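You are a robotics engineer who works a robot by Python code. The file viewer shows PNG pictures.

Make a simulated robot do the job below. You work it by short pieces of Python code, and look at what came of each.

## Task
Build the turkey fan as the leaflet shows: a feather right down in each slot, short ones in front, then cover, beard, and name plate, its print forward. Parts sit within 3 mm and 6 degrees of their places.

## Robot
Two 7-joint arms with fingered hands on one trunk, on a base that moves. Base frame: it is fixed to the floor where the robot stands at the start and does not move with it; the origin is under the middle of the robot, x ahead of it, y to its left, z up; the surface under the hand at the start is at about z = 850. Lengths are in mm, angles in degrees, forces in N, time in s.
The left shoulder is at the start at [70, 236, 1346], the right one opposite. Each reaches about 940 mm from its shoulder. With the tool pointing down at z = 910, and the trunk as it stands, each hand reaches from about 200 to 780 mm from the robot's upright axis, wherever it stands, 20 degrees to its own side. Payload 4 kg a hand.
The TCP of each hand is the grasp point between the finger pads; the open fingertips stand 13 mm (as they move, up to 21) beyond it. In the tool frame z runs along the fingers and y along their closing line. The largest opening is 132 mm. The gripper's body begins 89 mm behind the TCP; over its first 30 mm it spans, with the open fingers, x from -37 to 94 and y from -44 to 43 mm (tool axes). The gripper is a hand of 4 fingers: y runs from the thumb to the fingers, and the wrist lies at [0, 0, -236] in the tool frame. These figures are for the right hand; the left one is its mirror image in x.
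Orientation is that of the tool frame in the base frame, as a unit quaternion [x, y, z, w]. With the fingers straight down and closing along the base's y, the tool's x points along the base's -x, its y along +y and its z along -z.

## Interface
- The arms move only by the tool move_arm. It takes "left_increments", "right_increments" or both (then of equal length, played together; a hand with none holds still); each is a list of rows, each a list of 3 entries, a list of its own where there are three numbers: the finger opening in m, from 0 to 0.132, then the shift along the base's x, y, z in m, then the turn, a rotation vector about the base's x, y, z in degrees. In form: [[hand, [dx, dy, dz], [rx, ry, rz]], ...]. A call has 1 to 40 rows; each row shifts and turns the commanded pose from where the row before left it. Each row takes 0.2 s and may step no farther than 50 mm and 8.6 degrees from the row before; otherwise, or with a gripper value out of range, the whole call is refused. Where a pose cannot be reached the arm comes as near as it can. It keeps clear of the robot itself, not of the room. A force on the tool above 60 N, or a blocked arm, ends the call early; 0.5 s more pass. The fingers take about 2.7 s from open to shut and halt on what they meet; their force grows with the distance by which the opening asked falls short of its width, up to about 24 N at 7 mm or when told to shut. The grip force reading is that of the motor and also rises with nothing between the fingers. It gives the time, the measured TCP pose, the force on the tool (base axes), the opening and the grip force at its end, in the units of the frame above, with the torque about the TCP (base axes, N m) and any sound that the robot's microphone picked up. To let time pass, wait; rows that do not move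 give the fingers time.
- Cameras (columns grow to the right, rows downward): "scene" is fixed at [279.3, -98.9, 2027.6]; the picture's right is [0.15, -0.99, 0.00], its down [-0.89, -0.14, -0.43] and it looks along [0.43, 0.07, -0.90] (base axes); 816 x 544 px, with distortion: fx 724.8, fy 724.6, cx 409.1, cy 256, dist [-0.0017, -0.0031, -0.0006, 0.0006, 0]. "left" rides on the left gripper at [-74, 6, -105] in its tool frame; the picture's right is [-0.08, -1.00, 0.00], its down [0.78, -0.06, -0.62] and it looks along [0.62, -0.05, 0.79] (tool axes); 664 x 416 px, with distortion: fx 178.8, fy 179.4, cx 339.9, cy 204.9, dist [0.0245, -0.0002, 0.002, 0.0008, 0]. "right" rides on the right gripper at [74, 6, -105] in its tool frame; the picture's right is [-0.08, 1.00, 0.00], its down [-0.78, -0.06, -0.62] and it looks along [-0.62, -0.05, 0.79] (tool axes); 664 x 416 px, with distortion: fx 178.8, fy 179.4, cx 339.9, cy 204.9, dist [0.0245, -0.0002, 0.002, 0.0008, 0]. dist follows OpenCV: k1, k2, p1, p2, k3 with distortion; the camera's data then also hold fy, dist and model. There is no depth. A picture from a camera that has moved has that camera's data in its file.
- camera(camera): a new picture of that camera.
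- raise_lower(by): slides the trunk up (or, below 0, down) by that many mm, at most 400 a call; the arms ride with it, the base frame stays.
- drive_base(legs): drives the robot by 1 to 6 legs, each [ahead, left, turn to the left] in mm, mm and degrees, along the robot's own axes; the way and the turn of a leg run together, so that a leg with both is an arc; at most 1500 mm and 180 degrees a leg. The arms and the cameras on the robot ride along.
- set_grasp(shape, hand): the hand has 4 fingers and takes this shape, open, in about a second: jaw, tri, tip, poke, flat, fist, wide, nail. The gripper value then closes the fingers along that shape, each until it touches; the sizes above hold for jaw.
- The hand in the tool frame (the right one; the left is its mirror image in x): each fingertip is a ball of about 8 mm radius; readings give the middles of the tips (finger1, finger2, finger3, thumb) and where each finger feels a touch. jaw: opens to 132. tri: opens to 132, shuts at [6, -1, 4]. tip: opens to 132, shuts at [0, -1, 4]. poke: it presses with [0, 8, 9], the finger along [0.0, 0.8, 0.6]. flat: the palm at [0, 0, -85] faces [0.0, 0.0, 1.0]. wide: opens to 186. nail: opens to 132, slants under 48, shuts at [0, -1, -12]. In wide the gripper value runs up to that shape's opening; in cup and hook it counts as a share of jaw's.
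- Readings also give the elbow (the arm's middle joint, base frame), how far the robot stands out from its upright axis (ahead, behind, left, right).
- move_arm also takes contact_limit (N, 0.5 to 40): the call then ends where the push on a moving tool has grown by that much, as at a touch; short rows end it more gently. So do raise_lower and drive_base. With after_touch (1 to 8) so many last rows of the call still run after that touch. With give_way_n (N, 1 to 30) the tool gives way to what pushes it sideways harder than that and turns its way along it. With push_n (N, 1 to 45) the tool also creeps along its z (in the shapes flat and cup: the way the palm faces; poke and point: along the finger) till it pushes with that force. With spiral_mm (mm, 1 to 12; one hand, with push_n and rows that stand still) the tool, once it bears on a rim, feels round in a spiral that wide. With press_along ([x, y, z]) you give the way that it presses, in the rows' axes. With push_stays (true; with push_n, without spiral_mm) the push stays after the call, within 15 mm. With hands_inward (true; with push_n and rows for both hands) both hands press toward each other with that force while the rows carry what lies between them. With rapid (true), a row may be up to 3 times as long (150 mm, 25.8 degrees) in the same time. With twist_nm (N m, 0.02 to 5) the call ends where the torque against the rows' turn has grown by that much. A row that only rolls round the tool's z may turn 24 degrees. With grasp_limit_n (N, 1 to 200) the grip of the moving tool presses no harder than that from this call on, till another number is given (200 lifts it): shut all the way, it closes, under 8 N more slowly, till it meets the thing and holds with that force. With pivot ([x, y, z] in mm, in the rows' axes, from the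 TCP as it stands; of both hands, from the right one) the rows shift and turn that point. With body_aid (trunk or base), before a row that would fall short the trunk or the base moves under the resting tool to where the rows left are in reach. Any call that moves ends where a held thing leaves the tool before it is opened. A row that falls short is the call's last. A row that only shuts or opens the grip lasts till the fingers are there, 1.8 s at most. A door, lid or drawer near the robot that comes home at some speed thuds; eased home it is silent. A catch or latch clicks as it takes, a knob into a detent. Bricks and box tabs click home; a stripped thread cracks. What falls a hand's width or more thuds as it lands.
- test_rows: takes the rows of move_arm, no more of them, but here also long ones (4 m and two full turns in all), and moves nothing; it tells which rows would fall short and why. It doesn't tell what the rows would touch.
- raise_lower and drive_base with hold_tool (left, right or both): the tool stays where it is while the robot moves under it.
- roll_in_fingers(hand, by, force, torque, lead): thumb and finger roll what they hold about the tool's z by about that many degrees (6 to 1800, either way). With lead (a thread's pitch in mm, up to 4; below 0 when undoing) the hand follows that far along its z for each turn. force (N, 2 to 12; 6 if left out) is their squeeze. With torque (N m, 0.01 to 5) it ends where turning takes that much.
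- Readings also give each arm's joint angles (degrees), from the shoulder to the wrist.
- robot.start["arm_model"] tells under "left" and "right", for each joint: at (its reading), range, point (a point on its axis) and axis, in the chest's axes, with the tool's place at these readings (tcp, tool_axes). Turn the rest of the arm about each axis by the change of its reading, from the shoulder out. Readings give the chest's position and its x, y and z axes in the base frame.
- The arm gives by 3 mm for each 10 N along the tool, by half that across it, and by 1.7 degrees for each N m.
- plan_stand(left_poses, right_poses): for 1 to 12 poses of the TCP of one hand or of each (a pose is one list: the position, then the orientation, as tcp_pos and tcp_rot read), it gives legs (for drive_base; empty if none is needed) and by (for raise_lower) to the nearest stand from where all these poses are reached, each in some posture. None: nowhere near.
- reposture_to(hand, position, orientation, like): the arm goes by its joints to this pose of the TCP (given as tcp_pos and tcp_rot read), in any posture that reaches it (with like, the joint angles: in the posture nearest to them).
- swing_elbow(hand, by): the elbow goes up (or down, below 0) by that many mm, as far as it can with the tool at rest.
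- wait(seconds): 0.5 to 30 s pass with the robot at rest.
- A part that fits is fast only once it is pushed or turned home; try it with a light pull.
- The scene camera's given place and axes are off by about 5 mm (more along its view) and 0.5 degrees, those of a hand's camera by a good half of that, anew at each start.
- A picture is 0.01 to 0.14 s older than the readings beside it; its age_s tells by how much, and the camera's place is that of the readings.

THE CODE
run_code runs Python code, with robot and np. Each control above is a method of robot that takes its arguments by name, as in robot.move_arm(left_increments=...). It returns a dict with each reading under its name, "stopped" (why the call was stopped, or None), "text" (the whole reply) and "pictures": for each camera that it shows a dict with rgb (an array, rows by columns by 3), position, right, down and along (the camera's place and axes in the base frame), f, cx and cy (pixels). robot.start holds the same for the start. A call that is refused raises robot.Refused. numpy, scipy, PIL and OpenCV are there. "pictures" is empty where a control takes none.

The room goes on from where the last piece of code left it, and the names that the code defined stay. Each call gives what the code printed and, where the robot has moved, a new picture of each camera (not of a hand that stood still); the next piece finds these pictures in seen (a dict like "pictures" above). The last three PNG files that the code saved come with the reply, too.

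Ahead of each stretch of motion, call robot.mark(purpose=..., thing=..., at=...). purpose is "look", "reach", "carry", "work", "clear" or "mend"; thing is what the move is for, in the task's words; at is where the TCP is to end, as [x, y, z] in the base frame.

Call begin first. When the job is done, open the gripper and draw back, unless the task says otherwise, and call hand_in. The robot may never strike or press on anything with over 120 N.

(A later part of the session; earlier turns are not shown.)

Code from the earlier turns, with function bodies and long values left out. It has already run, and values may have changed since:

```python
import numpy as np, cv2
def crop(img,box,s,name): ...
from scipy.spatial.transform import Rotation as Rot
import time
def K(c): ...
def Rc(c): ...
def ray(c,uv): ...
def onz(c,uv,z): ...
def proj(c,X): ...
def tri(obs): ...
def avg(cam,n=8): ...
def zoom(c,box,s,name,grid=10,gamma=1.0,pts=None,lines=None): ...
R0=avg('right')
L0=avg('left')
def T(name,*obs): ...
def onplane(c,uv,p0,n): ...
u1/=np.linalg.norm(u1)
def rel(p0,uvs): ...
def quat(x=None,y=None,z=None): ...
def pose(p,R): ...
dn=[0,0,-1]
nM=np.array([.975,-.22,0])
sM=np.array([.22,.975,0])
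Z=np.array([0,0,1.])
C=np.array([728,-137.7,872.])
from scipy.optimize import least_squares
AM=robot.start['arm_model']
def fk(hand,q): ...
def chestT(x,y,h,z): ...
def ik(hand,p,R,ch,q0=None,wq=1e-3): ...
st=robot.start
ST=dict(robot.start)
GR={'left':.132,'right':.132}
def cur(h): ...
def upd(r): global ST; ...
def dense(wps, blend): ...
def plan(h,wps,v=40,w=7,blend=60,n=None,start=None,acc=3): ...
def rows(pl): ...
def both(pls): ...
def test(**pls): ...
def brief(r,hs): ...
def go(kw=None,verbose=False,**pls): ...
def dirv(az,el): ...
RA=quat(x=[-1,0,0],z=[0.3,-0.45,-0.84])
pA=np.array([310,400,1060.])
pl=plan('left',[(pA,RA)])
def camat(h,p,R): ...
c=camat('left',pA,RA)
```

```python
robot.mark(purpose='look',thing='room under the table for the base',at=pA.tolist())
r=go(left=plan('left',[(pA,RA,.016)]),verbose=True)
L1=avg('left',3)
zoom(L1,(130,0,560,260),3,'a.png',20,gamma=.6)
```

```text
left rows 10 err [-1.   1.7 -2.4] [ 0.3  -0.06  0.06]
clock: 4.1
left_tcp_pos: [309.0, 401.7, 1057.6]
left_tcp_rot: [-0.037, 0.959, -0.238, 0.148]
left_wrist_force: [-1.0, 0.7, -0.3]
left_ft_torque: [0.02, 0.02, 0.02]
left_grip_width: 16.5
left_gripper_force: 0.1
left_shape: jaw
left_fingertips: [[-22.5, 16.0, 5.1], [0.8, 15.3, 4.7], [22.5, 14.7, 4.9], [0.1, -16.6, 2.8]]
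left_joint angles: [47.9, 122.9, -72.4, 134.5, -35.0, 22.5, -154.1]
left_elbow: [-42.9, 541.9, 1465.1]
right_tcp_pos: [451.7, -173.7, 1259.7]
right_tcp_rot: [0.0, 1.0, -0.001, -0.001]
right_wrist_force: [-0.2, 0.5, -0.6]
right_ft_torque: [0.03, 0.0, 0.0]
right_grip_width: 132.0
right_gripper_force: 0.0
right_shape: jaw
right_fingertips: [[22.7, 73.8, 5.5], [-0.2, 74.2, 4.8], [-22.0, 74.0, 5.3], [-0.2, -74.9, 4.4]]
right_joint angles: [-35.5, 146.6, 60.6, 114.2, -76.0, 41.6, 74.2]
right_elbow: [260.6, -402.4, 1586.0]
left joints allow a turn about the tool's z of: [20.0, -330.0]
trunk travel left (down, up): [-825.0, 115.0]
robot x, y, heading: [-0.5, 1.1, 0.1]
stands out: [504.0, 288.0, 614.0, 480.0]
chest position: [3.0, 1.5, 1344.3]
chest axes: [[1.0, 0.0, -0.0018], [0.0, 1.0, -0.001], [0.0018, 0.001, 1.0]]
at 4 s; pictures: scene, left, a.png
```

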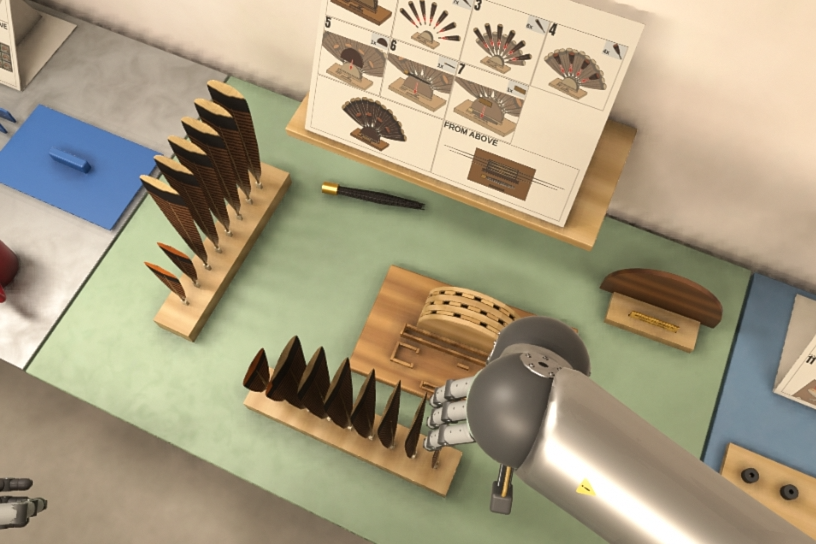

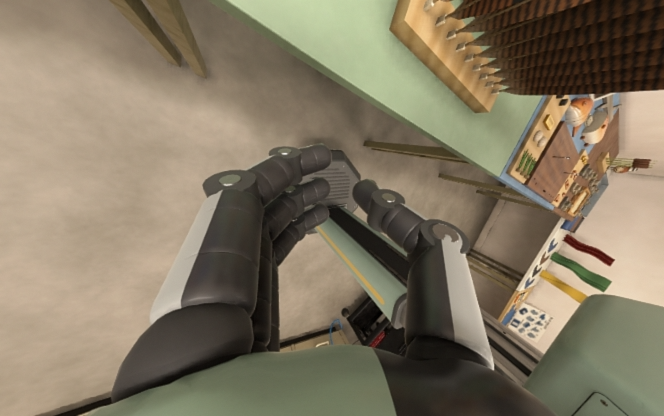

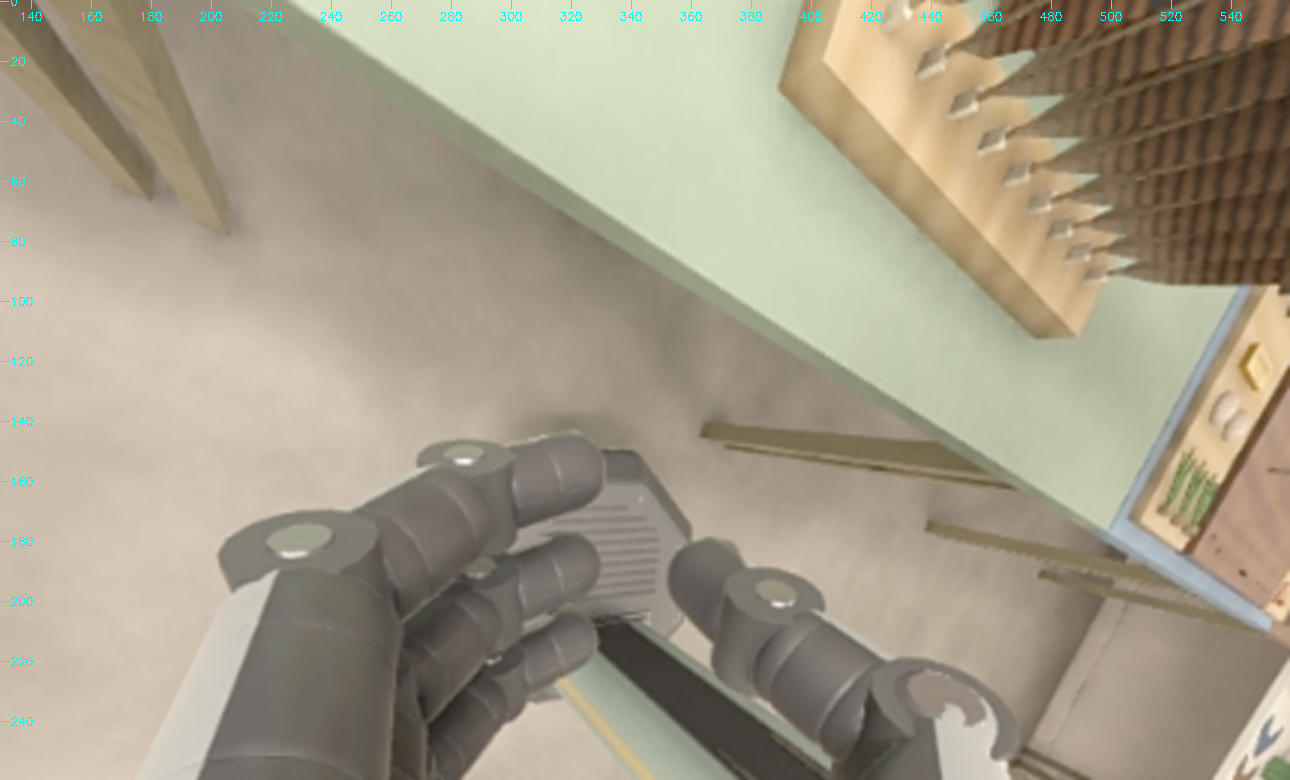

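```python
print('legs',onz(L1,[(205,78),(180,66),(364,143),(372,149)],0))
print('floor seen to',onz(L1,[(260,33),(300,59),(340,86)],0), onz(L1,[(260,33),(300,59),(340,86)],300))
def tocam_tool(c,h):
    p,R=cur(h);ct={k:v for k,v in c.items()}
    ct['position']=R.inv().apply(c['position']-p)
    for k in('right','down','along'):ct[k]=R.inv().apply(c[k])
    return ct
Lt=tocam_tool(L1,'left');print(Lt['position'],Lt['along'])
print('f1 joints',onplane(Lt,[(284,151),(229,179)],[-33,0,0],[1,0,0]))
print('f1 outline',onplane(Lt,[(331,153),(320,144),(300,147),(268,152),(250,168),(203,186)],[-23,0,0],[1,0,0]))
print('th joints',onplane(Lt,[(388,197),(446,233)],[-10,0,0],[1,0,0]))
print('th outline',onplane(Lt,[(352,193),(365,179),(377,185),(404,200),(420,215),(468,243),(495,365)],[-8,0,0],[1,0,0]))
print('tips',proj(Lt,ST['left_fingertips']))
zoom(L1,(410,0,520,110),11,'a.png',10,gamma=.8)
zoom(L1,(190,120,500,300),5,'b.png',20,gamma=.6,pts=proj(Lt,ST['left_fingertips']))
```

```text
legs [[ 552.31  533.21    0.  ]
 [ 577.86  613.41    0.  ]
 [ 323.77 -404.83    0.  ]
 [ 283.16 -489.67    0.  ]]
floor seen to [[ 780.91  284.13    0.  ]
 [ 727.24   90.01    0.  ]
 [ 649.44 -166.77    0.  ]] [[669.72 330.46 300.  ]
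 [629.86 186.32 300.  ]
 [572.09  -4.36 300.  ]]
[ -75.65    4.77 -106.52] [ 0.62 -0.05  0.79]
f1 joints [[-33.    34.13  -4.07]
 [-33.    49.1  -38.59]]
f1 outline [[-23.     7.02  22.76]
 [-23.    16.66  39.73]
 [-23.    31.24  29.96]
 [-23.    51.17  16.05]
 [-23.    53.93  -9.01]
 [-23.    67.99 -30.61]]
th joints [[-10.   -32.11 -11.36]
 [-10.   -56.39 -41.1 ]]
th outline [[ -8.    -8.97  -6.38]
 [ -8.   -20.16  13.81]
 [ -8.   -28.2    6.12]
 [ -8.   -43.5  -10.78]
 [ -8.   -49.03 -25.29]
 [ -8.   -66.7  -45.32]
 [ -8.   -46.78 -92.42]]
tips [[316.6  163.06]
 [317.58 192.3 ]
 [318.31 214.04]
 [360.16 195.63]]
at 4 s; pictures: a.png, b.png
```

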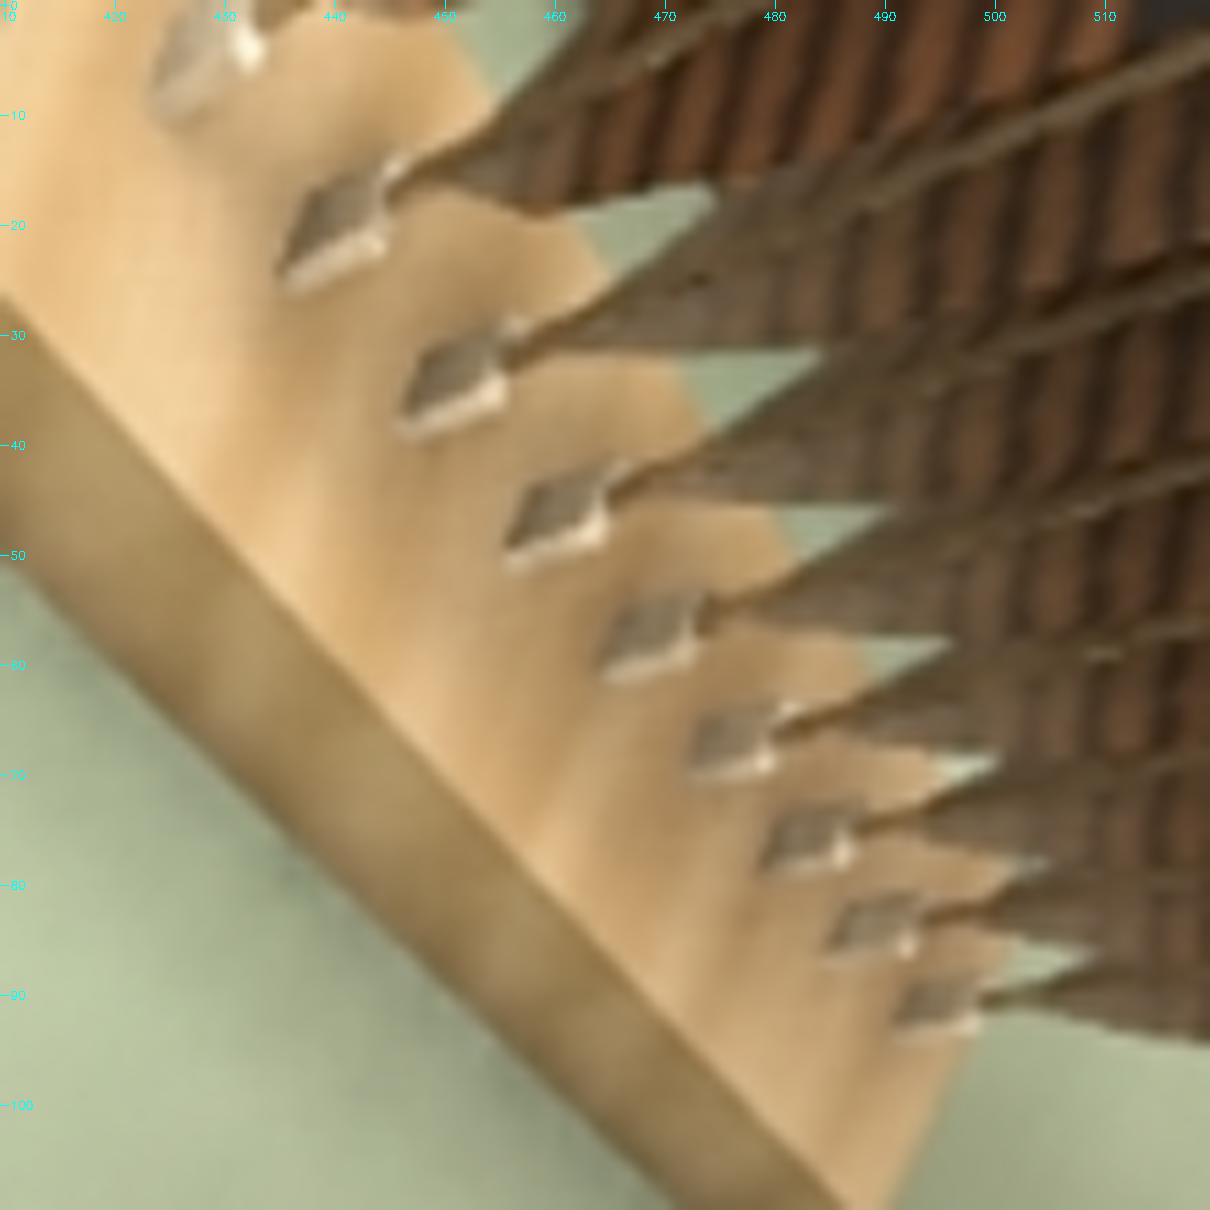

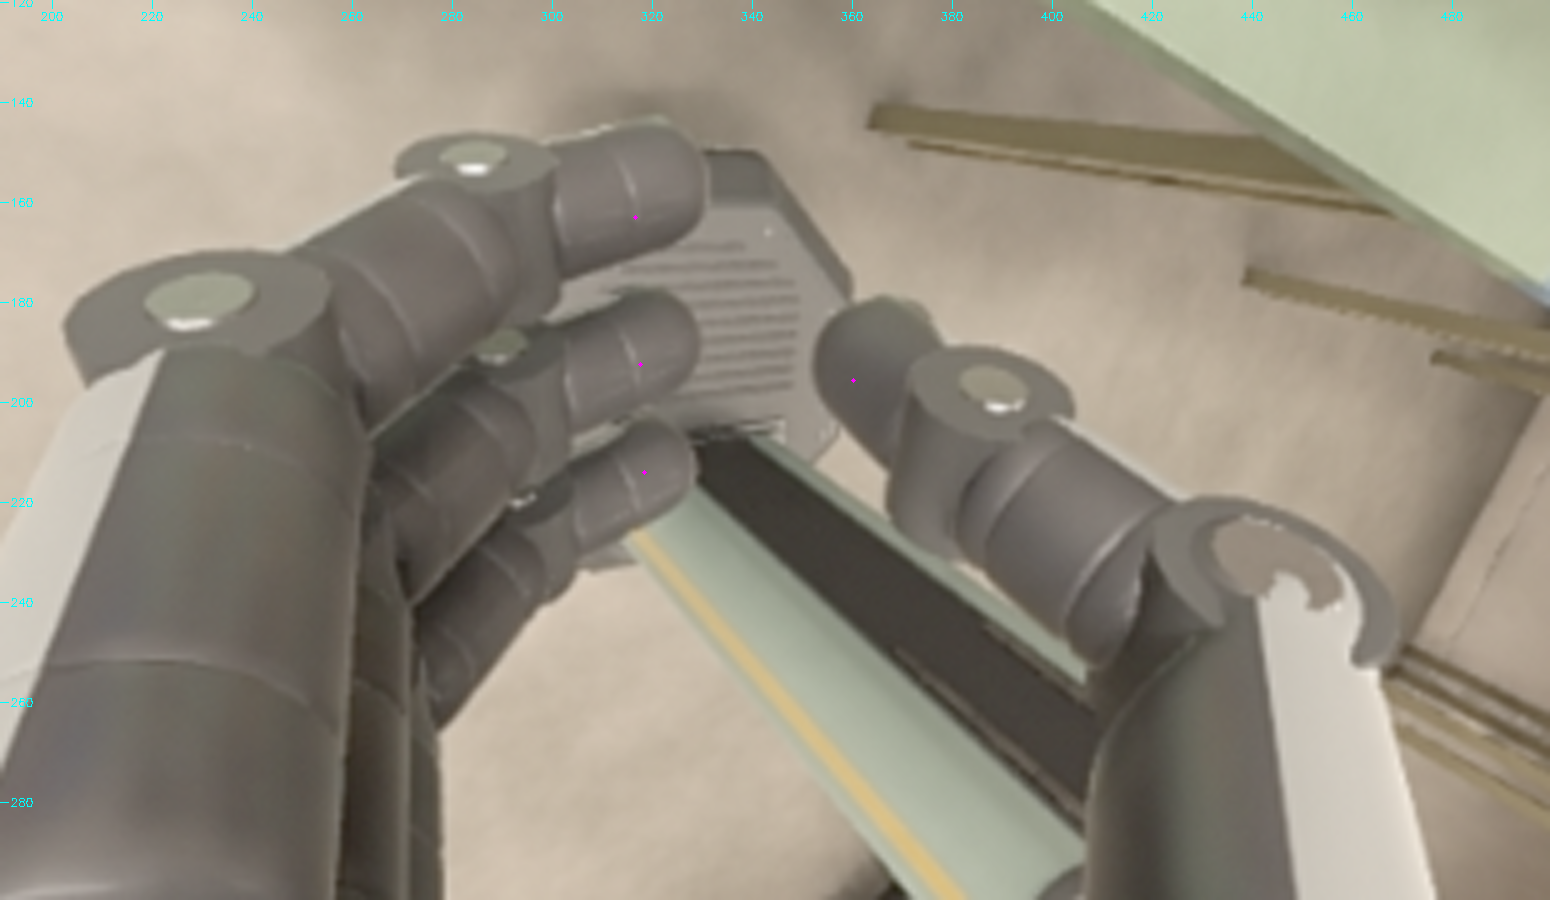

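```python
u2=np.array([.247,.969,0]);w2=np.array([.969,-.247,0])
def M(s,d,z): return np.array([C[0],C[1],0])+s*sM+d*nM+z*Z
def ea(a): return np.cos(np.radians(a))*Z+np.sin(np.radians(a))*sM
tasksR=[];tasksL=[]
for i in (6,3,0):
    p=np.array([473,-109,1155.])+u2*36*i
    tasksR.append(('pick%d'%i,p,quat(y=u2,z=dn)))
for a in (0,-22,-45,-67):
    tasksR.append(('ins%d'%a,C+ea(a)*390,quat(y=-nM,z=-ea(a))))
for i in (0,5):
    p=np.array([746,325,1155.])+u1*36*i
    tasksL.append(('pick%d'%i,p,quat(y=-u1,z=dn)))
for a in (11,22,45,56):
    tasksL.append(('ins%d'%a,C+ea(a)*390,quat(y=-nM,z=-ea(a))))
zo=-(.70*sM-.30*nM+.65*Z);zo/=np.linalg.norm(zo)
Ro=quat(x=-nM,z=zo);po=M(0,0,957)-zo*210-Ro.apply([-74,6,-105])
tasksL.append(('obs',po,Ro));print('obs tcp',(po-C)@sM,(po-C)@nM,po[2])
def evalbase(b,v=True):
    ch=chestT(*b)
    for h,ts in(('right',tasksR),('left',tasksL)):
        q=None
        for n,p,R in ts:
            q,e,pts=ik(h,p,R,ch,q)
            lo,hi=np.array(AM[h]['range']).T
            print(h[0],n,'e %.1f'%e,'marg %.0f'%np.min(np.minimum(q-lo,hi-q)),q.round(),'elb',pts[3].round(),'reach %.0f'%np.linalg.norm(pts[5]-pts[1]))
for b in [(200,-20,-10,1345),(230,0,0,1345),(170,30,-10,1345)]:
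    print(b);evalbase(b)
```

```text
obs tcp 53.04284249682887 -102.00610324828051 1014.4918330117348
(200, -20, -10, 1345)
r pick6 e 171.7 marg 1 [-65. 146.  83. 139. -42.  11. 119.] elb [ 473. -479. 1471.] reach 305
r pick3 e 103.9 marg 1 [-65. 146.  88. 141. -57.  17. 122.] elb [ 472. -478. 1474.] reach 290
r pick0 e 44.1 marg 1 [-62. 146.  90. 143. -68.  27. 121.] elb [ 463. -477. 1491.] reach 280
r ins0 e 80.8 marg 1 [-61. 146.  87. 106. -76.  24.  -9.] elb [ 461. -477. 1495.] reach 449
r ins-22 e 0.0 marg 7 [-59. 134.  78. 100. -76.  34. -27.] elb [ 414. -530. 1475.] reach 472
r ins-45 e 0.0 marg 5 [-61. 111.  58.  95. -57.  48. -49.] elb [ 313. -598. 1404.] reach 506
r ins-67 e 28.4 marg 1 [-65. 115.  15.  80.  20.  67. -23.] elb [ 323. -598. 1383.] reach 579
l pick0 e 0.0 marg 13 [-24. 134.  13. 106. -60.  33. -55.] elb [ 479.  417. 1559.] reach 456
l pick5 e 9.2 marg 1 [-64. 146.  53.  53. -83.  30. -81.] elb [ 616.  322. 1460.] reach 603
l ins11 e 40.8 marg 1 [-62. 146.  86. 100. -76.  28. -18.] elb [ 606.  318. 1487.] reach 470
l ins22 e 0.0 marg 4 [-62. 142.  79.  94. -76.  35. -30.] elb [ 598.  342. 1480.] reach 494
l ins45 e 0.0 marg 3 [-63. 121.  56.  91. -50.  51. -47.] elb [ 544.  447. 1422.] reach 525
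l ins56 e 0.0 marg 1 [-65. 122.  35.  82. -17.  66. -39.] elb [ 547.  448. 1407.] reach 572
l obs e 0.0 marg 1 [ -65.  144.   24.  130.   13.  -12. -111.] elb [ 612.  344. 1442.] reach 357
(230, 0, 0, 1345)
r pick6 e 123.6 marg 1 [-65. 146.  86. 140. -52.  15. 131.] elb [ 578. -404. 1473.] reach 296
r pick3 e 65.6 marg 1 [-62. 146.  90. 143. -63.  26. 133.] elb [ 571. -404. 1488.] reach 280
r pick0 e 46.7 marg 1 [-64. 146.  93. 143. -77.  36. 129.] elb [ 573. -404. 1483.] reach 279
r ins0 e 22.0 marg 1 [-49. 146.  74. 106. -83.  34.  -6.] elb [ 534. -405. 1541.] reach 442
r ins-22 e 0.0 marg 2 [-49. 113.  73. 114. -82.  34. -25.] elb [ 431. -543. 1447.] reach 412
r ins-45 e 0.0 marg 5 [-51.  89.  60. 100. -79.  42. -61.] elb [ 325. -584. 1345.] reach 470
r ins-67 e 0.0 marg 7 [-59.  96.  18.  74. -23.  79. -60.] elb [ 357. -580. 1345.] reach 598
l pick0 e 0.0 marg 5 [-35. 142.  29. 106. -58.  33. -50.] elb [ 487.  435. 1562.] reach 457
l pick5 e 40.0 marg 1 [-65. 146.  64.  71. -76.  22. -69.] elb [ 581.  406. 1462.] reach 569
l ins11 e 90.7 marg 1 [-64. 146.  87. 110. -60.  24. -12.] elb [ 575.  403. 1479.] reach 439
l ins22 e 33.5 marg 1 [-65. 146.  84. 102. -64.  31. -22.] elb [ 578.  403. 1472.] reach 473
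l ins45 e 0.0 marg 1 [-65. 135.  56.  91. -37.  52. -37.] elb [ 548.  460. 1442.] reach 529
l ins56 e 2.0 marg 1 [-65. 144.  17.  81.  35.  60.  -4.] elb [ 573.  430. 1441.] reach 569
l obs e 52.6 marg 1 [ -65.  146.   36.  131.    2.   -8. -108.] elb [ 581.  414. 1450.] reach 348
(170, 30, -10, 1345)
r pick6 e 141.6 marg 1 [-65. 146.  83. 135. -48.  13. 115.] elb [ 443. -429. 1472.] reach 321
r pick3 e 76.6 marg 1 [-65. 146.  88. 138. -64.  19. 116.] elb [ 442. -428. 1474.] reach 308
r pick0 e 17.0 marg 1 [-62. 146.  89. 141. -76.  25. 116.] elb [ 435. -427. 1489.] reach 288
r ins0 e 72.1 marg 1 [-62. 146.  87.  98. -81.  22. -18.] elb [ 435. -427. 1488.] reach 474
r ins-22 e 0.0 marg 7 [-57. 136.  70.  88. -77.  38. -39.] elb [ 388. -473. 1484.] reach 513
r ins-45 e 0.0 marg 8 [-58. 119.  47.  80. -54.  58. -55.] elb [ 318. -532. 1427.] reach 560
r ins-67 e 50.9 marg 1 [-65. 116.  17.  73.  15.  68. -24.] elb [ 298. -546. 1385.] reach 602
l pick0 e 0.0 marg 8 [-33. 139.  22. 102. -59.  34. -51.] elb [ 485.  437. 1557.] reach 474
l pick5 e 30.3 marg 1 [-65. 146.  57.  58. -78.  26. -73.] elb [ 587.  370. 1459.] reach 599
l ins11 e 71.7 marg 1 [-65. 146.  86.  99. -68.  24. -17.] elb [ 582.  367. 1474.] reach 480
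l ins22 e 16.6 marg 1 [-65. 146.  82.  89. -72.  33. -28.] elb [ 583.  367. 1471.] reach 514
l ins45 e 0.0 marg 1 [-65. 129.  55.  86. -41.  52. -39.] elb [ 546.  458. 1432.] reach 548
l ins56 e 2.2 marg 1 [-65. 135.  18.  77.  29.  62.  -5.] elb [ 560.  440. 1427.] reach 585
l obs e 26.0 marg 1 [ -65.  146.   32.  125.    5.   -9. -103.] elb [ 587.  378. 1448.] reach 383
at 4 s; pictures: none, as the robot has not moved
```

```python
KM={h:dict(p=np.array(AM[h]['point']),a=np.array(AM[h]['axis'])/np.linalg.norm(AM[h]['axis'],axis=1,keepdims=True),at=np.array(AM[h]['at']),lo=np.array(AM[h]['range'])[:,0],hi=np.array(AM[h]['range'])[:,1],tcp=np.array(AM[h]['tcp']),R=Rot.from_matrix(np.array(AM[h]['tool_axes']).T).as_matrix()) for h in AM}
def skew(a): return np.array([[0,-a[2],a[1]],[a[2],0,-a[0]],[-a[1],a[0],0]])
def fkb(h,Q):
    m=KM[h];N=len(Q);Rm=np.tile(np.eye(3),(N,1,1));t=np.zeros((N,3));P=np.zeros((N,7,3));A=np.zeros((N,7,3))
    th=np.radians(Q-m['at'])
    for i in range(7):
        p=m['p'][i];a=m['a'][i];k=skew(a)
        P[:,i]=Rm@p+t;A[:,i]=Rm@a
        Ri=np.eye(3)+np.sin(th[:,i])[:,None,None]*k+(1-np.cos(th[:,i]))[:,None,None]*(k@k)
        t=t+np.einsum('nij,nj->ni',Rm,p-Ri@p);Rm=Rm@Ri
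    return Rm@m['tcp']+t,Rm@m['R'],P,A
def ikb(h,pl,Rl,Q,it=60):
    m=KM[h];mid=(m['lo']+m['hi'])/2;Q=Q.copy()
    for k in range(it):
        t,Rm,P,A=fkb(h,Q)
        e=np.c_[(pl-t)/300,Rot.from_matrix(Rl@Rm.transpose(0,2,1)).as_rotvec()]
        J=np.concatenate([np.cross(A,t[:,None]-P)/300,A],2).transpose(0,2,1)
        dl=Q-m['lo'];dh=m['hi']-Q
        g=np.exp(-dl/12)-np.exp(-dh/12)
        Ji=J.transpose(0,2,1)@np.linalg.inv(J@J.transpose(0,2,1)+1e-3*np.eye(6))
        dq=np.einsum('nij,nj->ni',Ji,e)
        if k<it-8:
            n=.15*g;dq+=n-np.einsum('nij,nj->ni',Ji@J,n)
        dq=np.degrees(dq);dq*=np.minimum(1,20/np.maximum(np.abs(dq).max(1),1e-9))[:,None]
        Q=np.clip(Q+dq,m['lo'],m['hi'])
    t,Rm,P,A=fkb(h,Q)
    err=np.linalg.norm(pl-t,axis=1)+300*Rot.from_matrix(Rl@Rm.transpose(0,2,1)).magnitude()
    return Q,err,np.minimum(Q-m['lo'],m['hi']-Q).min(1),P
rng=np.random.default_rng(0)
def ikm(h,tasks,b,ns=12):
    c,Rch=chestT(*b);m=KM[h]
    pl=np.repeat([Rch.T@(t[1]-c) for t in tasks],ns,0);Rl=np.repeat([Rch.T@t[2].as_matrix() for t in tasks],ns,0)
    Q=m['lo']+(m['hi']-m['lo'])*(.15+.7*rng.random((len(pl),7)))
    Q,err,mg,P=ikb(h,pl,Rl,Q)
    sc=np.where(err<2,mg,-err/5).reshape(-1,ns);i=sc.argmax(1)+np.arange(len(tasks))*ns
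    return sc.max(1),Q[i],P[i]@Rch.T+c
def evalbase(b,v=True,ns=16):
    out=[]
    for h,ts in(('right',tasksR),('left',tasksL)):
        sc,Q,P=ikm(h,ts,b,ns);out+=list(sc)
        if v:
            for t,s,q,p in zip(ts,sc,Q,P):print(h[0],t[0],'marg %.0f'%s,q.round(),'elb',p[3].round(),'reach %.0f'%np.linalg.norm(p[5]-p[1]))
    return np.array(out)
t=time.time()
for b in [(170,0,-10,1460),(170,0,-10,1345),(170,0,-10,1200)]:
    print(b);evalbase(b)
print(time.time()-t)
```

```text
(170, 0, -10, 1460)
r pick6 marg 7 [ 107.  -16. -102.   98.  -71.   14.  119.] elb [ 528. -174. 1548.] reach 481
r pick3 marg 21 [ 116.   -2. -110.  121.  -59.   12.  126.] elb [ 516. -256. 1603.] reach 392
r pick0 marg 7 [ 118.   14. -115.  137.  -59.    7.  123.] elb [ 493. -354. 1610.] reach 314
r ins0 marg 21 [ 125.    5. -126.   84.  -62.   38.  -11.] elb [ 488. -304. 1645.] reach 542
r ins-22 marg 26 [ 117.   44. -120.   98.  -58.   30.  -29.] elb [ 401. -506. 1570.] reach 494
r ins-45 marg 33 [  96.   62. -114.   81.  -50.   47.  -58.] elb [ 330. -567. 1468.] reach 560
r ins-67 marg 24 [  61.   47. -112.   30.    1.   91.  -41.] elb [ 373. -514. 1324.] reach 698
l pick0 marg 16 [-47. 131.  24. 100. -56.  21. -54.] elb [ 514.  436. 1602.] reach 483
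l pick5 marg 12 [102.   7. 135.  40.  66.  43.  33.] elb [ 625.  224. 1510.] reach 646
l ins11 marg 26 [ 121.   15. -121.   87.  -57.   34.  -17.] elb [ 589.  231. 1623.] reach 532
l ins22 marg 29 [ 115.   33. -118.   92.  -54.   32.  -27.] elb [ 588.  334. 1577.] reach 516
l ins45 marg 30 [  97.   52. -117.   79.  -44.   47.  -52.] elb [ 556.  432. 1476.] reach 569
l ins56 marg 35 [  82.   49. -112.   59.  -44.   64.  -67.] elb [ 563.  418. 1415.] reach 629
l obs marg 33 [  52.   50.  -88.  111.  -22.  -10. -139.] elb [ 515.  427. 1308.] reach 452
(170, 0, -10, 1345)
r pick6 marg 9 [ 132.  -14. -102.  101.  -58.   35.  125.] elb [ 465. -177. 1560.] reach 478
r pick3 marg 22 [ 133.    3. -104.  122.  -57.   30.  127.] elb [ 458. -276. 1576.] reach 388
r pick0 marg 7 [ 133.   21. -105.  137.  -60.   28.  123.] elb [ 428. -381. 1570.] reach 310
r ins0 marg 17 [ 137.    1. -130.   77.  -65.   54.  -17.] elb [ 448. -271. 1587.] reach 562
r ins-22 marg 21 [ 131.   41. -122.   94.  -63.   43.  -28.] elb [ 382. -486. 1518.] reach 505
r ins-45 marg 25 [ 116.   63. -122.   85.  -57.   52.  -53.] elb [ 314. -567. 1411.] reach 542
r ins-67 marg 28 [  84.   56. -119.   49.  -47.   86.  -75.] elb [ 362. -550. 1307.] reach 650
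l pick0 marg 15 [136.  -8. 132. 102.  48.  38.  -6.] elb [ 528.  148. 1581.] reach 480
l pick5 marg 2 [114.  10. 145.  41.  66.  59.  33.] elb [ 608.  241. 1462.] reach 644
l ins11 marg 23 [ 133.   12. -123.   81.  -61.   49.  -19.] elb [ 548.  219. 1569.] reach 550
l ins22 marg 25 [ 128.   30. -120.   89.  -59.   45.  -26.] elb [ 558.  323. 1528.] reach 527
l ins45 marg 30 [ 111.   54. -117.   83.  -53.   52.  -49.] elb [ 541.  440. 1413.] reach 551
l ins56 marg 32 [  98.   55. -115.   70.  -50.   64.  -61.] elb [ 545.  445. 1362.] reach 595
l obs marg 22 [  37.   47.  -49.  122.  -54.  -16. -130.] elb [ 489.  425. 1157.] reach 387
(170, 0, -10, 1200)
r pick6 marg 12 [ 150.  -11. -101.   93.  -58.   57.  119.] elb [ 384. -182. 1489.] reach 513
r pick3 marg 21 [149.   7. -99. 112. -61.  53. 119.] elb [ 377. -289. 1497.] reach 430
r pick0 marg -14 [-30. 147.  80. 127. -65.  53. 114.] elb [ 324. -433. 1466.] reach 359
r ins0 marg 1 [ 134.   -1. -146.   46.   82.  114.  111.] elb [ 466. -268. 1423.] reach 617
r ins-22 marg 14 [ 147.   27. -133.   78.  -68.   65.  -36.] elb [ 361. -416. 1457.] reach 554
r ins-45 marg 19 [-32. 128.  27.  85. -37.  71. -33.] elb [ 291. -530. 1378.] reach 553
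r ins-67 marg 16 [ 111.   62. -131.   62.  -55.   86.  -69.] elb [ 324. -566. 1246.] reach 614
l pick0 marg 16 [148.  -7. 130.  92.  59.  57.   4.] elb [ 472.  168. 1487.] reach 514
l pick5 marg -30 [ 105.   20. -147.    2.   60.  115.   38.] elb [ 620.  262. 1264.] reach 671
l ins11 marg 7 [ 147.   -1. -140.   64.  -59.   78.  -27.] elb [ 479.  158. 1481.] reach 604
l ins22 marg 17 [ 143.   19. -130.   73.  -63.   68.  -32.] elb [ 509.  270. 1459.] reach 574
l ins45 marg 23 [ 129.   48. -123.   78.  -61.   65.  -47.] elb [ 526.  420. 1346.] reach 562
l ins56 marg 25 [ 118.   54. -122.   72.  -58.   71.  -56.] elb [ 529.  446. 1291.] reach 582
l obs marg 14 [  68.   52.  -59.  130.  -59.   -5. -103.] elb [ 546.  434. 1129.] reach 346
0.7712819576263428
at 4 s; pictures: none, as the robot has not moved
```

```python
R1=avg('right',2)
for nm,c,h,s in (('start',robot.start['pictures']['right'],'right',robot.start),('R0',R0,'right',robot.start),('R1',R1,'right',ST),('start',robot.start['pictures']['left'],'left',robot.start),('L0',L0,'left',robot.start),('L1',L1,'left',ST),('seen',seen['left'],'left',ST)):
    R=Rot.from_quat(s[h+'_tcp_rot'])
    np.set_printoptions(precision=4)
    print(nm,h,c['position'],R.inv().apply(c['position']-s[h+'_tcp_pos']).round(2),R.inv().apply(c['along']),R.inv().apply(c['right']))
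np.set_printoptions(precision=2)
r=robot.camera(camera='right');print(r.keys())
g=lambda c:cv2.cvtColor(c['rgb'],cv2.COLOR_RGB2GRAY).astype(np.float32)
a,b=g(R0),g(R1)
for box in [(300,130,420,230),(300,260,420,320),(340,70,420,125),(20,20,200,170)]:
    x0,y0,x1,y1=box
    Wm=np.eye(2,3,dtype=np.float32)
    cc,Wm=cv2.findTransformECC(a[y0:y1,x0:x1],b[y0:y1,x0:x1],Wm,cv2.MOTION_TRANSLATION,(3,100,1e-6),None,1)
    print(box,cc,Wm[:,2])
X=np.array([[728,-137,930],[850,-150,1120],[470,-100,880]])
print(proj(R1,X)-proj(R0,X))
```

```text
start right [ 378.4 -169.1 1363.3] [  75.41    5.9  -104.05] [-0.6145 -0.0482  0.7875] [-0.0769  0.997   0.001 ]
R0 right [ 378.4 -169.1 1363.3] [  75.41    5.9  -104.05] [-0.6145 -0.0482  0.7875] [-0.0769  0.997   0.001 ]
R1 right [ 378.8 -168.4 1364.6] [  73.11    5.09 -104.76] [-0.6153 -0.0475  0.7869] [-0.077   0.997   0.0001]
start left [ 480.6  275.3 1343.8] [ -75.5    9.3 -105.9] [ 0.6161 -0.049   0.7861] [-0.0795 -0.9968  0.0002]
L0 left [ 480.6  275.3 1343.8] [ -75.5    9.3 -105.9] [ 0.6161 -0.049   0.7861] [-0.0795 -0.9968  0.0002]
L1 left [ 349.   464.1 1165.3] [ -75.65    4.77 -106.52] [ 0.6159 -0.05    0.7862] [-0.0773 -0.9971 -0.0029]
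seen left [ 349.   464.1 1165.3] [ -75.65    4.77 -106.52] [ 0.6159 -0.05    0.7862] [-0.0773 -0.9971 -0.0029]
dict_keys(['stopped', 'text', 'taken', 'pictures'])
(300, 130, 420, 230) 0.9915426221103392 [-0.65  0.25]
(300, 260, 420, 320) 0.9897328251946041 [-0.29  0.23]
(340, 70, 420, 125) 0.9825921066646094 [-0.38  0.52]
(20, 20, 200, 170) 0.9954425723584271 [0.09 0.25]
[[-0.11 -0.55]
 [-0.21 -0.78]
 [-0.13 -0.55]]
at 4 s; pictures: none, as the robot has not moved
```

```python
def pinchR(a,beta=0):  # hand for a feather at fan angle a, hand axis at a-beta
    return quat(y=-nM,z=-ea(a-beta))
tasksR=[];tasksL=[]
for i in (6,5,2,0):
    tasksR.append(('pick%d'%i,np.array([473,-109,1155.])+u2*36*i,quat(y=u2,z=dn)))
for a in (-11,-45,-67):
    tasksR.append(('ins%d'%a,C+ea(a)*380,pinchR(a)))
for i in (0,5):
    tasksL.append(('pick%d'%i,np.array([746,325,1155.])+u1*36*i,quat(y=-u1,z=dn)))
    tasksL.append(('lift%d'%i,np.array([746,325,1200.])+u1*36*i,quat(y=-u1,z=dn)))
for a,be in ((-22,-35),(0,0),(11,0),(45,0),(67,0)):
    tasksL.append(('ins%d'%a,C+ea(a)*380,pinchR(a,be)))
tasksL.append(('r2 pick3',np.array([473,-109,1155.])+u2*36*3,quat(y=u2,z=dn)))
res=[]
for x in (140,180,220,260):
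    for y in (-60,0,60):
        for hd in (-30,-15,0):
            o=evalbase((x,y,hd,1445),False,12);res.append((o.min(),x,y,hd,o.round()))
for r in sorted(res,key=lambda r:-r[0])[:10]:print(r)
print([t[0] for t in tasksR+tasksL])
```

```text
(np.float64(1.0985008942339718), 180, 0, -15, array([ 1.,  8., 19.,  9., 25., 29., 26., 24., 20., 19., 17., 17., 22., 24., 32., 34.,  3.]))
(np.float64(-2.308925637092097), 140, 0, -15, array([ 1.,  6., 22., 16., 24., 32., -2., 20., 19., 11.,  7., 14., 20., 22., 26., 23.,  8.]))
(np.float64(-5.260309711605006), 180, -60, 0, array([ 6., 11., 16.,  4., 23., 35., 34., 12., 12., 15.,  6.,  5., 14., 25., 31., -5.,  7.]))
(np.float64(-5.468189708655013), 220, 0, -15, array([ 1.,  6., 13.,  2., 25., 33., 30., 25., 22., 21., 20., 19., 23., 27., 35., 39., -5.]))
(np.float64(-5.975474655324018), 220, 60, -15, array([10., 15.,  6., -6., 22., 27., -1., 23.,  8., 16., 16.,  7., 17., 25., 39., 49.,  8.]))
(np.float64(-6.325046722203793), 180, 60, -15, array([12., 15., 13.,  5., 22., 25., -6., 19., 18., 18., 16.,  4., 15., 25., 27., 43., 12.]))
(np.float64(-10.189058396529262), 220, 60, -30, array([ -5.,   3.,  17.,   9.,  27.,  28., -10.,  18.,  17.,  22.,  26.,  24.,  21.,  23.,  35.,  51.,  -8.]))
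(np.float64(-11.297208236061465), 140, 60, -15, array([ 10.,  15.,  20.,  13.,  22.,  27., -11.,  14.,  14.,   7.,   4.,   0.,  11.,  23.,  26.,  34.,  17.]))
(np.float64(-15.050716150896582), 260, 0, -15, array([  0.,   5.,   7., -11.,  24.,  33.,  34.,  21.,  20.,  17.,  18.,  20.,  24.,  26.,  24.,  42., -15.]))
(np.float64(-15.374026727325779), 180, 60, -30, array([ -8.,   2.,  18.,  17.,  24.,  24., -15.,  25.,  23.,  18.,  25.,  27.,  20.,  22.,  33.,  46.,   0.]))
['pick6', 'pick5', 'pick2', 'pick0', 'ins-11', 'ins-45', 'ins-67', 'pick0', 'lift0', 'pick5', 'lift5', 'ins-22', 'ins0', 'ins11', 'ins45', 'ins67', 'r2 pick3']
at 4 s; pictures: none, as the robot has not moved
```

```python
nM=np.array([.98,-.2,0]);nM/=np.linalg.norm(nM);sM=np.array([-nM[1],nM[0],0])
def sdz(p): p=np.array(p,float);return np.array([(p-C)@sM,(p-C)@nM,p[...,2]]).T
tasksR=[];tasksL=[]
for i in (6,3,0):
    tasksR.append(('pick%d'%i,np.array([473,-109,1155.])+u2*36*i,quat(y=u2,z=dn)))
for a,be in ((11,0),(-22,0),(-45,0),(-67,-12)):
    tasksR.append(('ins%d'%a,C+ea(a)*380,pinchR(a,be)))
zo=.5*sM+.3*nM-.81*Z;RobsR=quat(x=-nM,z=zo);pobsR=M(-60,-185,1050)-RobsR.apply([74,6,-105])
tasksR.append(('obs',pobsR,RobsR))
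for i in (0,5):
    tasksL.append(('lift%d'%i,np.array([746,325,1190.])+u1*36*i,quat(y=-u1,z=dn)))
for a,be in ((0,0),(45,0),(67,0)):
    tasksL.append(('ins%d'%a,C+ea(a)*380,pinchR(a,be)))
res=[]
for x in (150,170,190,210):
    for y in (20,50,80):
        for hd in (-25,-18,-11):
            o=evalbase((x,y,hd,1445),False,16);res.append((round(o.min(),1),x,y,hd,o.round()))
for r in sorted(res,key=lambda r:-r[0])[:10]:print(r)
print([t[0] for t in tasksR+tasksL])
b=sorted(res,key=lambda r:-r[0])[0];evalbase((*b[1:4],1445),ns=30)
```

```text
(np.float64(6.2), 170, 20, -11, array([ 8., 21.,  6.,  6., 22., 27., 24., 35., 17., 11., 15., 32., 35.]))
(np.float64(2.7), 190, 50, -18, array([ 7., 19.,  6.,  3., 25., 26., 19., 36., 21., 19., 21., 38., 47.]))
(np.float64(2.6), 190, 20, -11, array([ 8., 18.,  3.,  9., 26., 30., 26., 31., 18., 15., 17., 38., 40.]))
(np.float64(2.5), 210, 50, -18, array([ 6., 16.,  2.,  6., 22., 26., 18., 33., 22., 19., 23., 37., 39.]))
(np.float64(1.7), 210, 20, -18, array([ 2., 17.,  4.,  2., 24., 30., 23., 33., 22., 19., 23., 36., 46.]))
(np.float64(0.5), 190, 50, -11, array([12., 14.,  1., 13., 22., 28., 20., 32., 15., 16., 11., 38., 44.]))
(np.float64(-0.9), 150, 50, -11, array([12., 21.,  8.,  7., 22., 27., -1., 38., 11.,  9.,  7., 32., 35.]))
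(np.float64(-1.5), 210, 80, -18, array([11., 13.,  1., 10., 24., 25., -1., 33., 21., 18., 17., 37., 51.]))
(np.float64(-2.2), 210, 20, -11, array([ 7., 15., -2., 12., 25., 28., 29., 28., 18., 17., 18., 31., 34.]))
(np.float64(-2.4), 190, 80, -11, array([17., 11., -2., 16., 21., 25.,  8., 32., 13., 11.,  5., 39., 46.]))
['pick6', 'pick3', 'pick0', 'ins11', 'ins-22', 'ins-45', 'ins-67', 'obs', 'lift0', 'lift5', 'ins0', 'ins45', 'ins67']
r pick6 marg 8 [ 116.  -15. -107.  103.  -61.   20.  123.] elb [ 508. -164. 1584.] reach 468
r pick3 marg 21 [ 118.    1. -109.  123.  -59.   14.  125.] elb [ 505. -259. 1599.] reach 381
r pick0 marg 6 [ 119.   18. -114.  138.  -60.    9.  120.] elb [ 475. -361. 1602.] reach 307
r ins11 marg 6 [ 123.  -17. -133.   64.  -69.   49.  -17.] elb [ 495. -159. 1608.] reach 594
r ins-22 marg 25 [ 118.   43. -120.   94.  -59.   33.  -33.] elb [ 398. -485. 1558.] reach 507
r ins-45 marg 26 [  94.   58. -109.   73.  -58.   49.  -66.] elb [ 344. -540. 1449.] reach 578
r ins-67 marg 24 [  75.   45. -123.   34.  -37.   82.  -72.] elb [ 399. -494. 1359.] reach 680
r obs marg 35 [ 35.  45. -59. 109. -49. -27.  37.] elb [ 313. -480. 1239.] reach 448
l lift0 marg 18 [-44. 128.  32. 102. -66.  22. -54.] elb [ 507.  462. 1591.] reach 471
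l lift5 marg 12 [108.   5. 135.  44.  68.  46.  35.] elb [ 622.  227. 1531.] reach 637
l ins0 marg 15 [ 122.   -8. -124.   70.  -64.   43.  -13.] elb [ 562.  110. 1613.] reach 583
l ins45 marg 36 [  95.   55. -111.   84.  -45.   42.  -49.] elb [ 556.  456. 1455.] reach 551
l ins67 marg 35 [  68.   44. -110.   42.  -27.   80.  -62.] elb [ 567.  408. 1335.] reach 674
at 4 s; pictures: none, as the robot has not moved
```

```python
def ikm(h,tasks,b,ns=12,br=None):
    c,Rch=chestT(*b);m=KM[h]
    pl=np.repeat([Rch.T@(t[1]-c) for t in tasks],ns,0);Rl=np.repeat([Rch.T@t[2].as_matrix() for t in tasks],ns,0)
    Q=m['lo']+(m['hi']-m['lo'])*(.15+.7*rng.random((len(pl),7)))
    if br=='B': Q[:,:3]=np.array([100,35,-110])+rng.normal(0,15,(len(pl),3));Q[:,4]=-50
    if br=='A': Q[:,:3]=np.array([-30,125,45])+rng.normal(0,10,(len(pl),3));Q[:,4]=-50
    Q,err,mg,P=ikb(h,pl,Rl,Q)
    sc=np.where(err<2,mg,-err/5)
    if br=='B': sc=np.where(Q[:,2]<0,sc,-99)
    if br=='A': sc=np.where(Q[:,1]>80,sc,-99)
    sc=sc.reshape(-1,ns);i=sc.argmax(1)+np.arange(len(tasks))*ns
    return sc.max(1),Q[i],P[i]@Rch.T+c
for h,ts in (('left',tasksL),('right',tasksR)):
  for br in 'BA':
    res=[]
    for x in (100,150,200,250,300):
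        for y in (-50,0,50,100,150):
            for hd in (-30,-15,0):
                o=ikm(h,ts,(x,y,hd,1445),8,br)[0];res.append((round(o.min(),1),x,y,hd,o.round()))
    print(h,br,[t[0] for t in ts])
    for r in sorted(res,key=lambda r:-r[0])[:6]:print(r)
for b in [(200,50,-15,1445),(180,20,-11,1445)]:
    for h,ts in (('left',tasksL),('right',tasksR)):
        print(b,h,ikm(h,ts,b,12,'B')[0].round(),ikm(h,ts,b,12,'A')[0].round())
```

```text
left B ['lift0', 'lift5', 'ins0', 'ins45', 'ins67']
(np.float64(9.1), 250, 0, 0, array([11., 13.,  9., 38., 40.]))
(np.float64(9.0), 300, 0, 0, array([ 9., 15., 11., 39., 44.]))
(np.float64(8.2), 250, -50, 0, array([ 8., 12., 17., 35., 31.]))
(np.float64(7.8), 200, 100, -15, array([ 8., 12.,  8., 41., 49.]))
(np.float64(6.1), 150, 50, -15, array([ 7.,  6., 14., 37., 36.]))
(np.float64(5.9), 250, 100, -15, array([ 6., 12., 11., 36., 49.]))
left A ['lift0', 'lift5', 'ins0', 'ins45', 'ins67']
(np.float64(-33.2), 300, -50, -15, array([ 16.,  17., -32.,  30., -33.]))
(np.float64(-44.5), 200, 100, -30, array([ 19.,  15., -45.,  28., -36.]))
(np.float64(-48.1), 300, 0, -15, array([ 12.,  14., -48.,  25., -40.]))
(np.float64(-52.0), 250, -50, -15, array([ 24.,  11., -33.,  23., -52.]))
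(np.float64(-55.6), 250, 0, -15, array([ 22.,   9., -50.,  20., -56.]))
(np.float64(-55.8), 150, 100, -30, array([ 24.,   9., -49.,  20., -56.]))
right B ['pick6', 'pick3', 'pick0', 'ins11', 'ins-22', 'ins-45', 'ins-67', 'obs']
(np.float64(7.3), 150, -50, 0, array([ 8., 23.,  7., 10., 24., 34., 42., 29.]))
(np.float64(3.2), 100, 0, 0, array([16., 26., 11.,  3., 22., 30., 28., 38.]))
(np.float64(2.4), 150, 0, 0, array([16., 18.,  2., 13., 20., 29., 34., 29.]))
(np.float64(1.9), 200, 50, -15, array([ 9., 15.,  2.,  9., 25., 29., 18., 32.]))
(np.float64(1.1), 200, 0, -15, array([ 1., 16.,  6.,  2., 27., 33., 29., 31.]))
(np.float64(-0.6), 200, -50, 0, array([ 7., 18., -1., 16., 22., 32., 44., 22.]))
right A ['pick6', 'pick3', 'pick0', 'ins11', 'ins-22', 'ins-45', 'ins-67', 'obs']
(np.float64(-54.1), 200, 100, 0, array([-46., -14., -33., -26.,  28.,  26., -54., -13.]))
(np.float64(-57.9), 250, 150, 0, array([-35., -37., -58.,  -7.,  29.,  34., -54.,  21.]))
(np.float64(-59.3), 250, 100, 0, array([-50., -35., -59., -17.,  30.,  38., -29., -12.]))
(np.float64(-61.5), 150, 50, 0, array([-61., -27.,  -3., -50.,  20.,  15., -56., -21.]))
(np.float64(-62.5), 200, 50, 0, array([-63., -30., -27., -38.,  25.,  29., -35., -21.]))
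(np.float64(-66.0), 250, 50, 0, array([-66., -44., -51., -29.,  25.,  38., -11., -25.]))
(200, 50, -15, 1445) left [ 4. 10. 18. 39. 46.] [ 20.  -2. -71.   9. -77.]
(200, 50, -15, 1445) right [ 9. 15.  2.  9. 25. 28. 19. 33.] [-90. -56. -20. -81.   5.   3. -78. -40.]
(180, 20, -11, 1445) left [ 7. 10. 16. 37. 38.] [ 16. -22. -74.   4. -89.]
(180, 20, -11, 1445) right [ 8. 19.  4.  8. 25. 31. 25. 32.] [-92. -59. -23. -82.   7.   6. -66. -41.]
at 4 s; pictures: none, as the robot has not moved
```

```python
def boxlines(x0,x1,y0,y1,z0,z1):
    L=[]
    for z in(z0,z1): L.append([[x0,y0,z],[x1,y0,z],[x1,y1,z],[x0,y1,z],[x0,y0,z]])
    for x in(x0,x1):
        for y in(y0,y1):L.append([[x,y,z0],[x,y,z1]])
    return L
def sub(L,n=12):
    L=np.array(L,float);return np.concatenate([np.linspace(a,b,n) for a,b in zip(L[:-1],L[1:])])
def pl_(c,Ls):
    out=[]
    for L in Ls:
        P=sub(L);q=(P-c['position'])@Rc(c).T;P=P[(q[:,2]>10)&(np.abs(q[:,0]/q[:,2])<2.5)&(np.abs(q[:,1]/q[:,2])<2)]
        if len(P)>1: out.append(proj(c,P))
    return out
B=boxlines(-60,150,-150,150,1130,1400)
zoom(L0,(300,150,664,416),3,'a.png',20,gamma=.7,lines=pl_(L0,B))
zoom(L1,(300,150,664,416),3,'b.png',20,gamma=.7,lines=pl_(L1,B))
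```

```text
at 4 s; pictures: a.png, b.png
```

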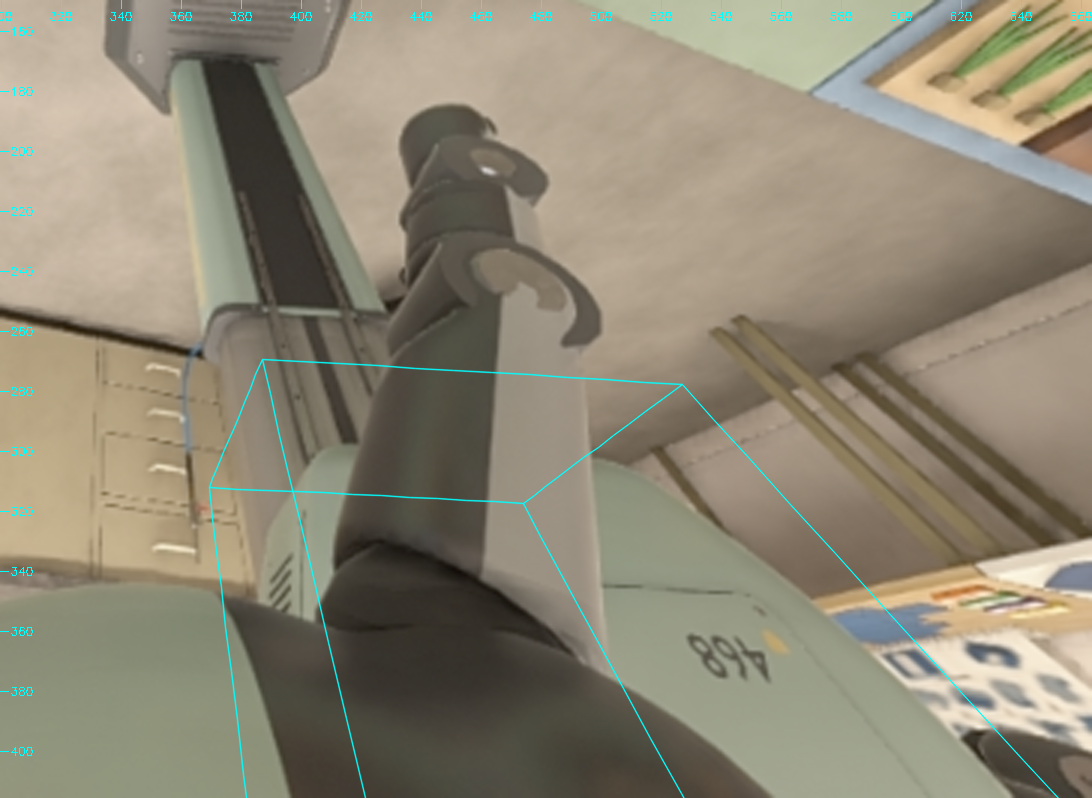

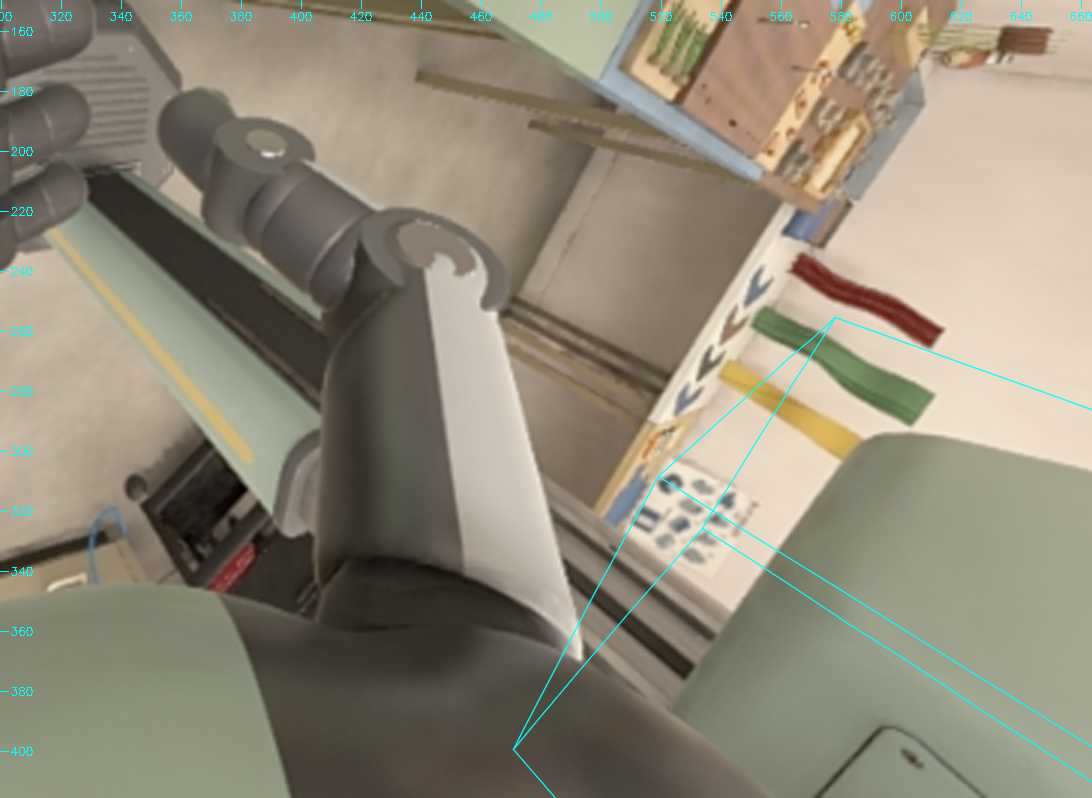

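```python
robot.mark(purpose='reach',thing='long feather in the left rack',at=[746,325,1230])
r=upd(robot.raise_lower(by=100));brief(r,['left','right'])
r=upd(robot.drive_base(legs=[[218,35,-8]]));print(r['text'])
```

```text
stopped: None clock 5.9
left pos [309.4, 400.3, 1156.5] rot [-0.037, 0.959, -0.238, 0.147] F [-0.3, -0.5, 0.2] w 16.4 gf 0.0 q [48.4, 123.0, -72.4, 134.6, -35.4, 22.6, -154.1] elbow [-47.4, 542.2, 1556.3]
right pos [453.3, -173.9, 1358.6] rot [0.0, 1.0, -0.001, -0.002] F [-0.5, 0.4, 0.5] w 132.0 gf 0.0 q [-35.3, 146.7, 60.7, 113.9, -76.2, 41.9, 73.9] elbow [260.8, -400.7, 1684.3]
clock: 8.3
left_tcp_pos: [583.2, 372.4, 1157.6]
left_tcp_rot: [0.032, 0.959, -0.249, 0.129]
left_wrist_force: [0.3, -0.1, 0.2]
left_ft_torque: [0.01, 0.01, 0.01]
left_grip_width: 16.4
left_gripper_force: 0.0
left_shape: jaw
left_fingertips: [[-23.6, 16.2, 5.1], [-0.1, 16.4, 4.5], [22.9, 16.6, 5.6], [0.1, -16.6, 2.8]]
left_joint angles: [48.4, 123.1, -72.4, 134.7, -35.4, 22.7, -154.1]
left_elbow: [248.9, 563.2, 1559.6]
right_tcp_pos: [644.5, -215.9, 1358.6]
right_tcp_rot: [0.071, 0.998, 0.0, -0.001]
right_wrist_force: [0.5, 0.9, -0.5]
right_ft_torque: [-0.04, 0.01, 0.03]
right_grip_width: 132.0
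right_gripper_force: 0.1
right_shape: jaw
right_fingertips: [[22.7, 73.8, 5.5], [-0.2, 74.2, 4.8], [-22.0, 74.0, 5.3], [-0.2, -74.9, 4.4]]
right_joint angles: [-35.3, 146.7, 60.7, 114.0, -76.2, 41.9, 73.9]
right_elbow: [417.9, -416.1, 1685.8]
trunk travel left (down, up): [-923.0, 17.0]
robot x, y, heading: [222.1, 17.7, -7.9]
stands out: [507.0, 288.0, 614.0, 479.0]
chest position: [223.9, 20.5, 1443.2]
chest axes: [[0.9898, -0.1424, -0.0035], [0.1423, 0.9898, -0.0014], [0.0036, 0.0009, 1.0]]
at 8 s; pictures: scene, right, left
```

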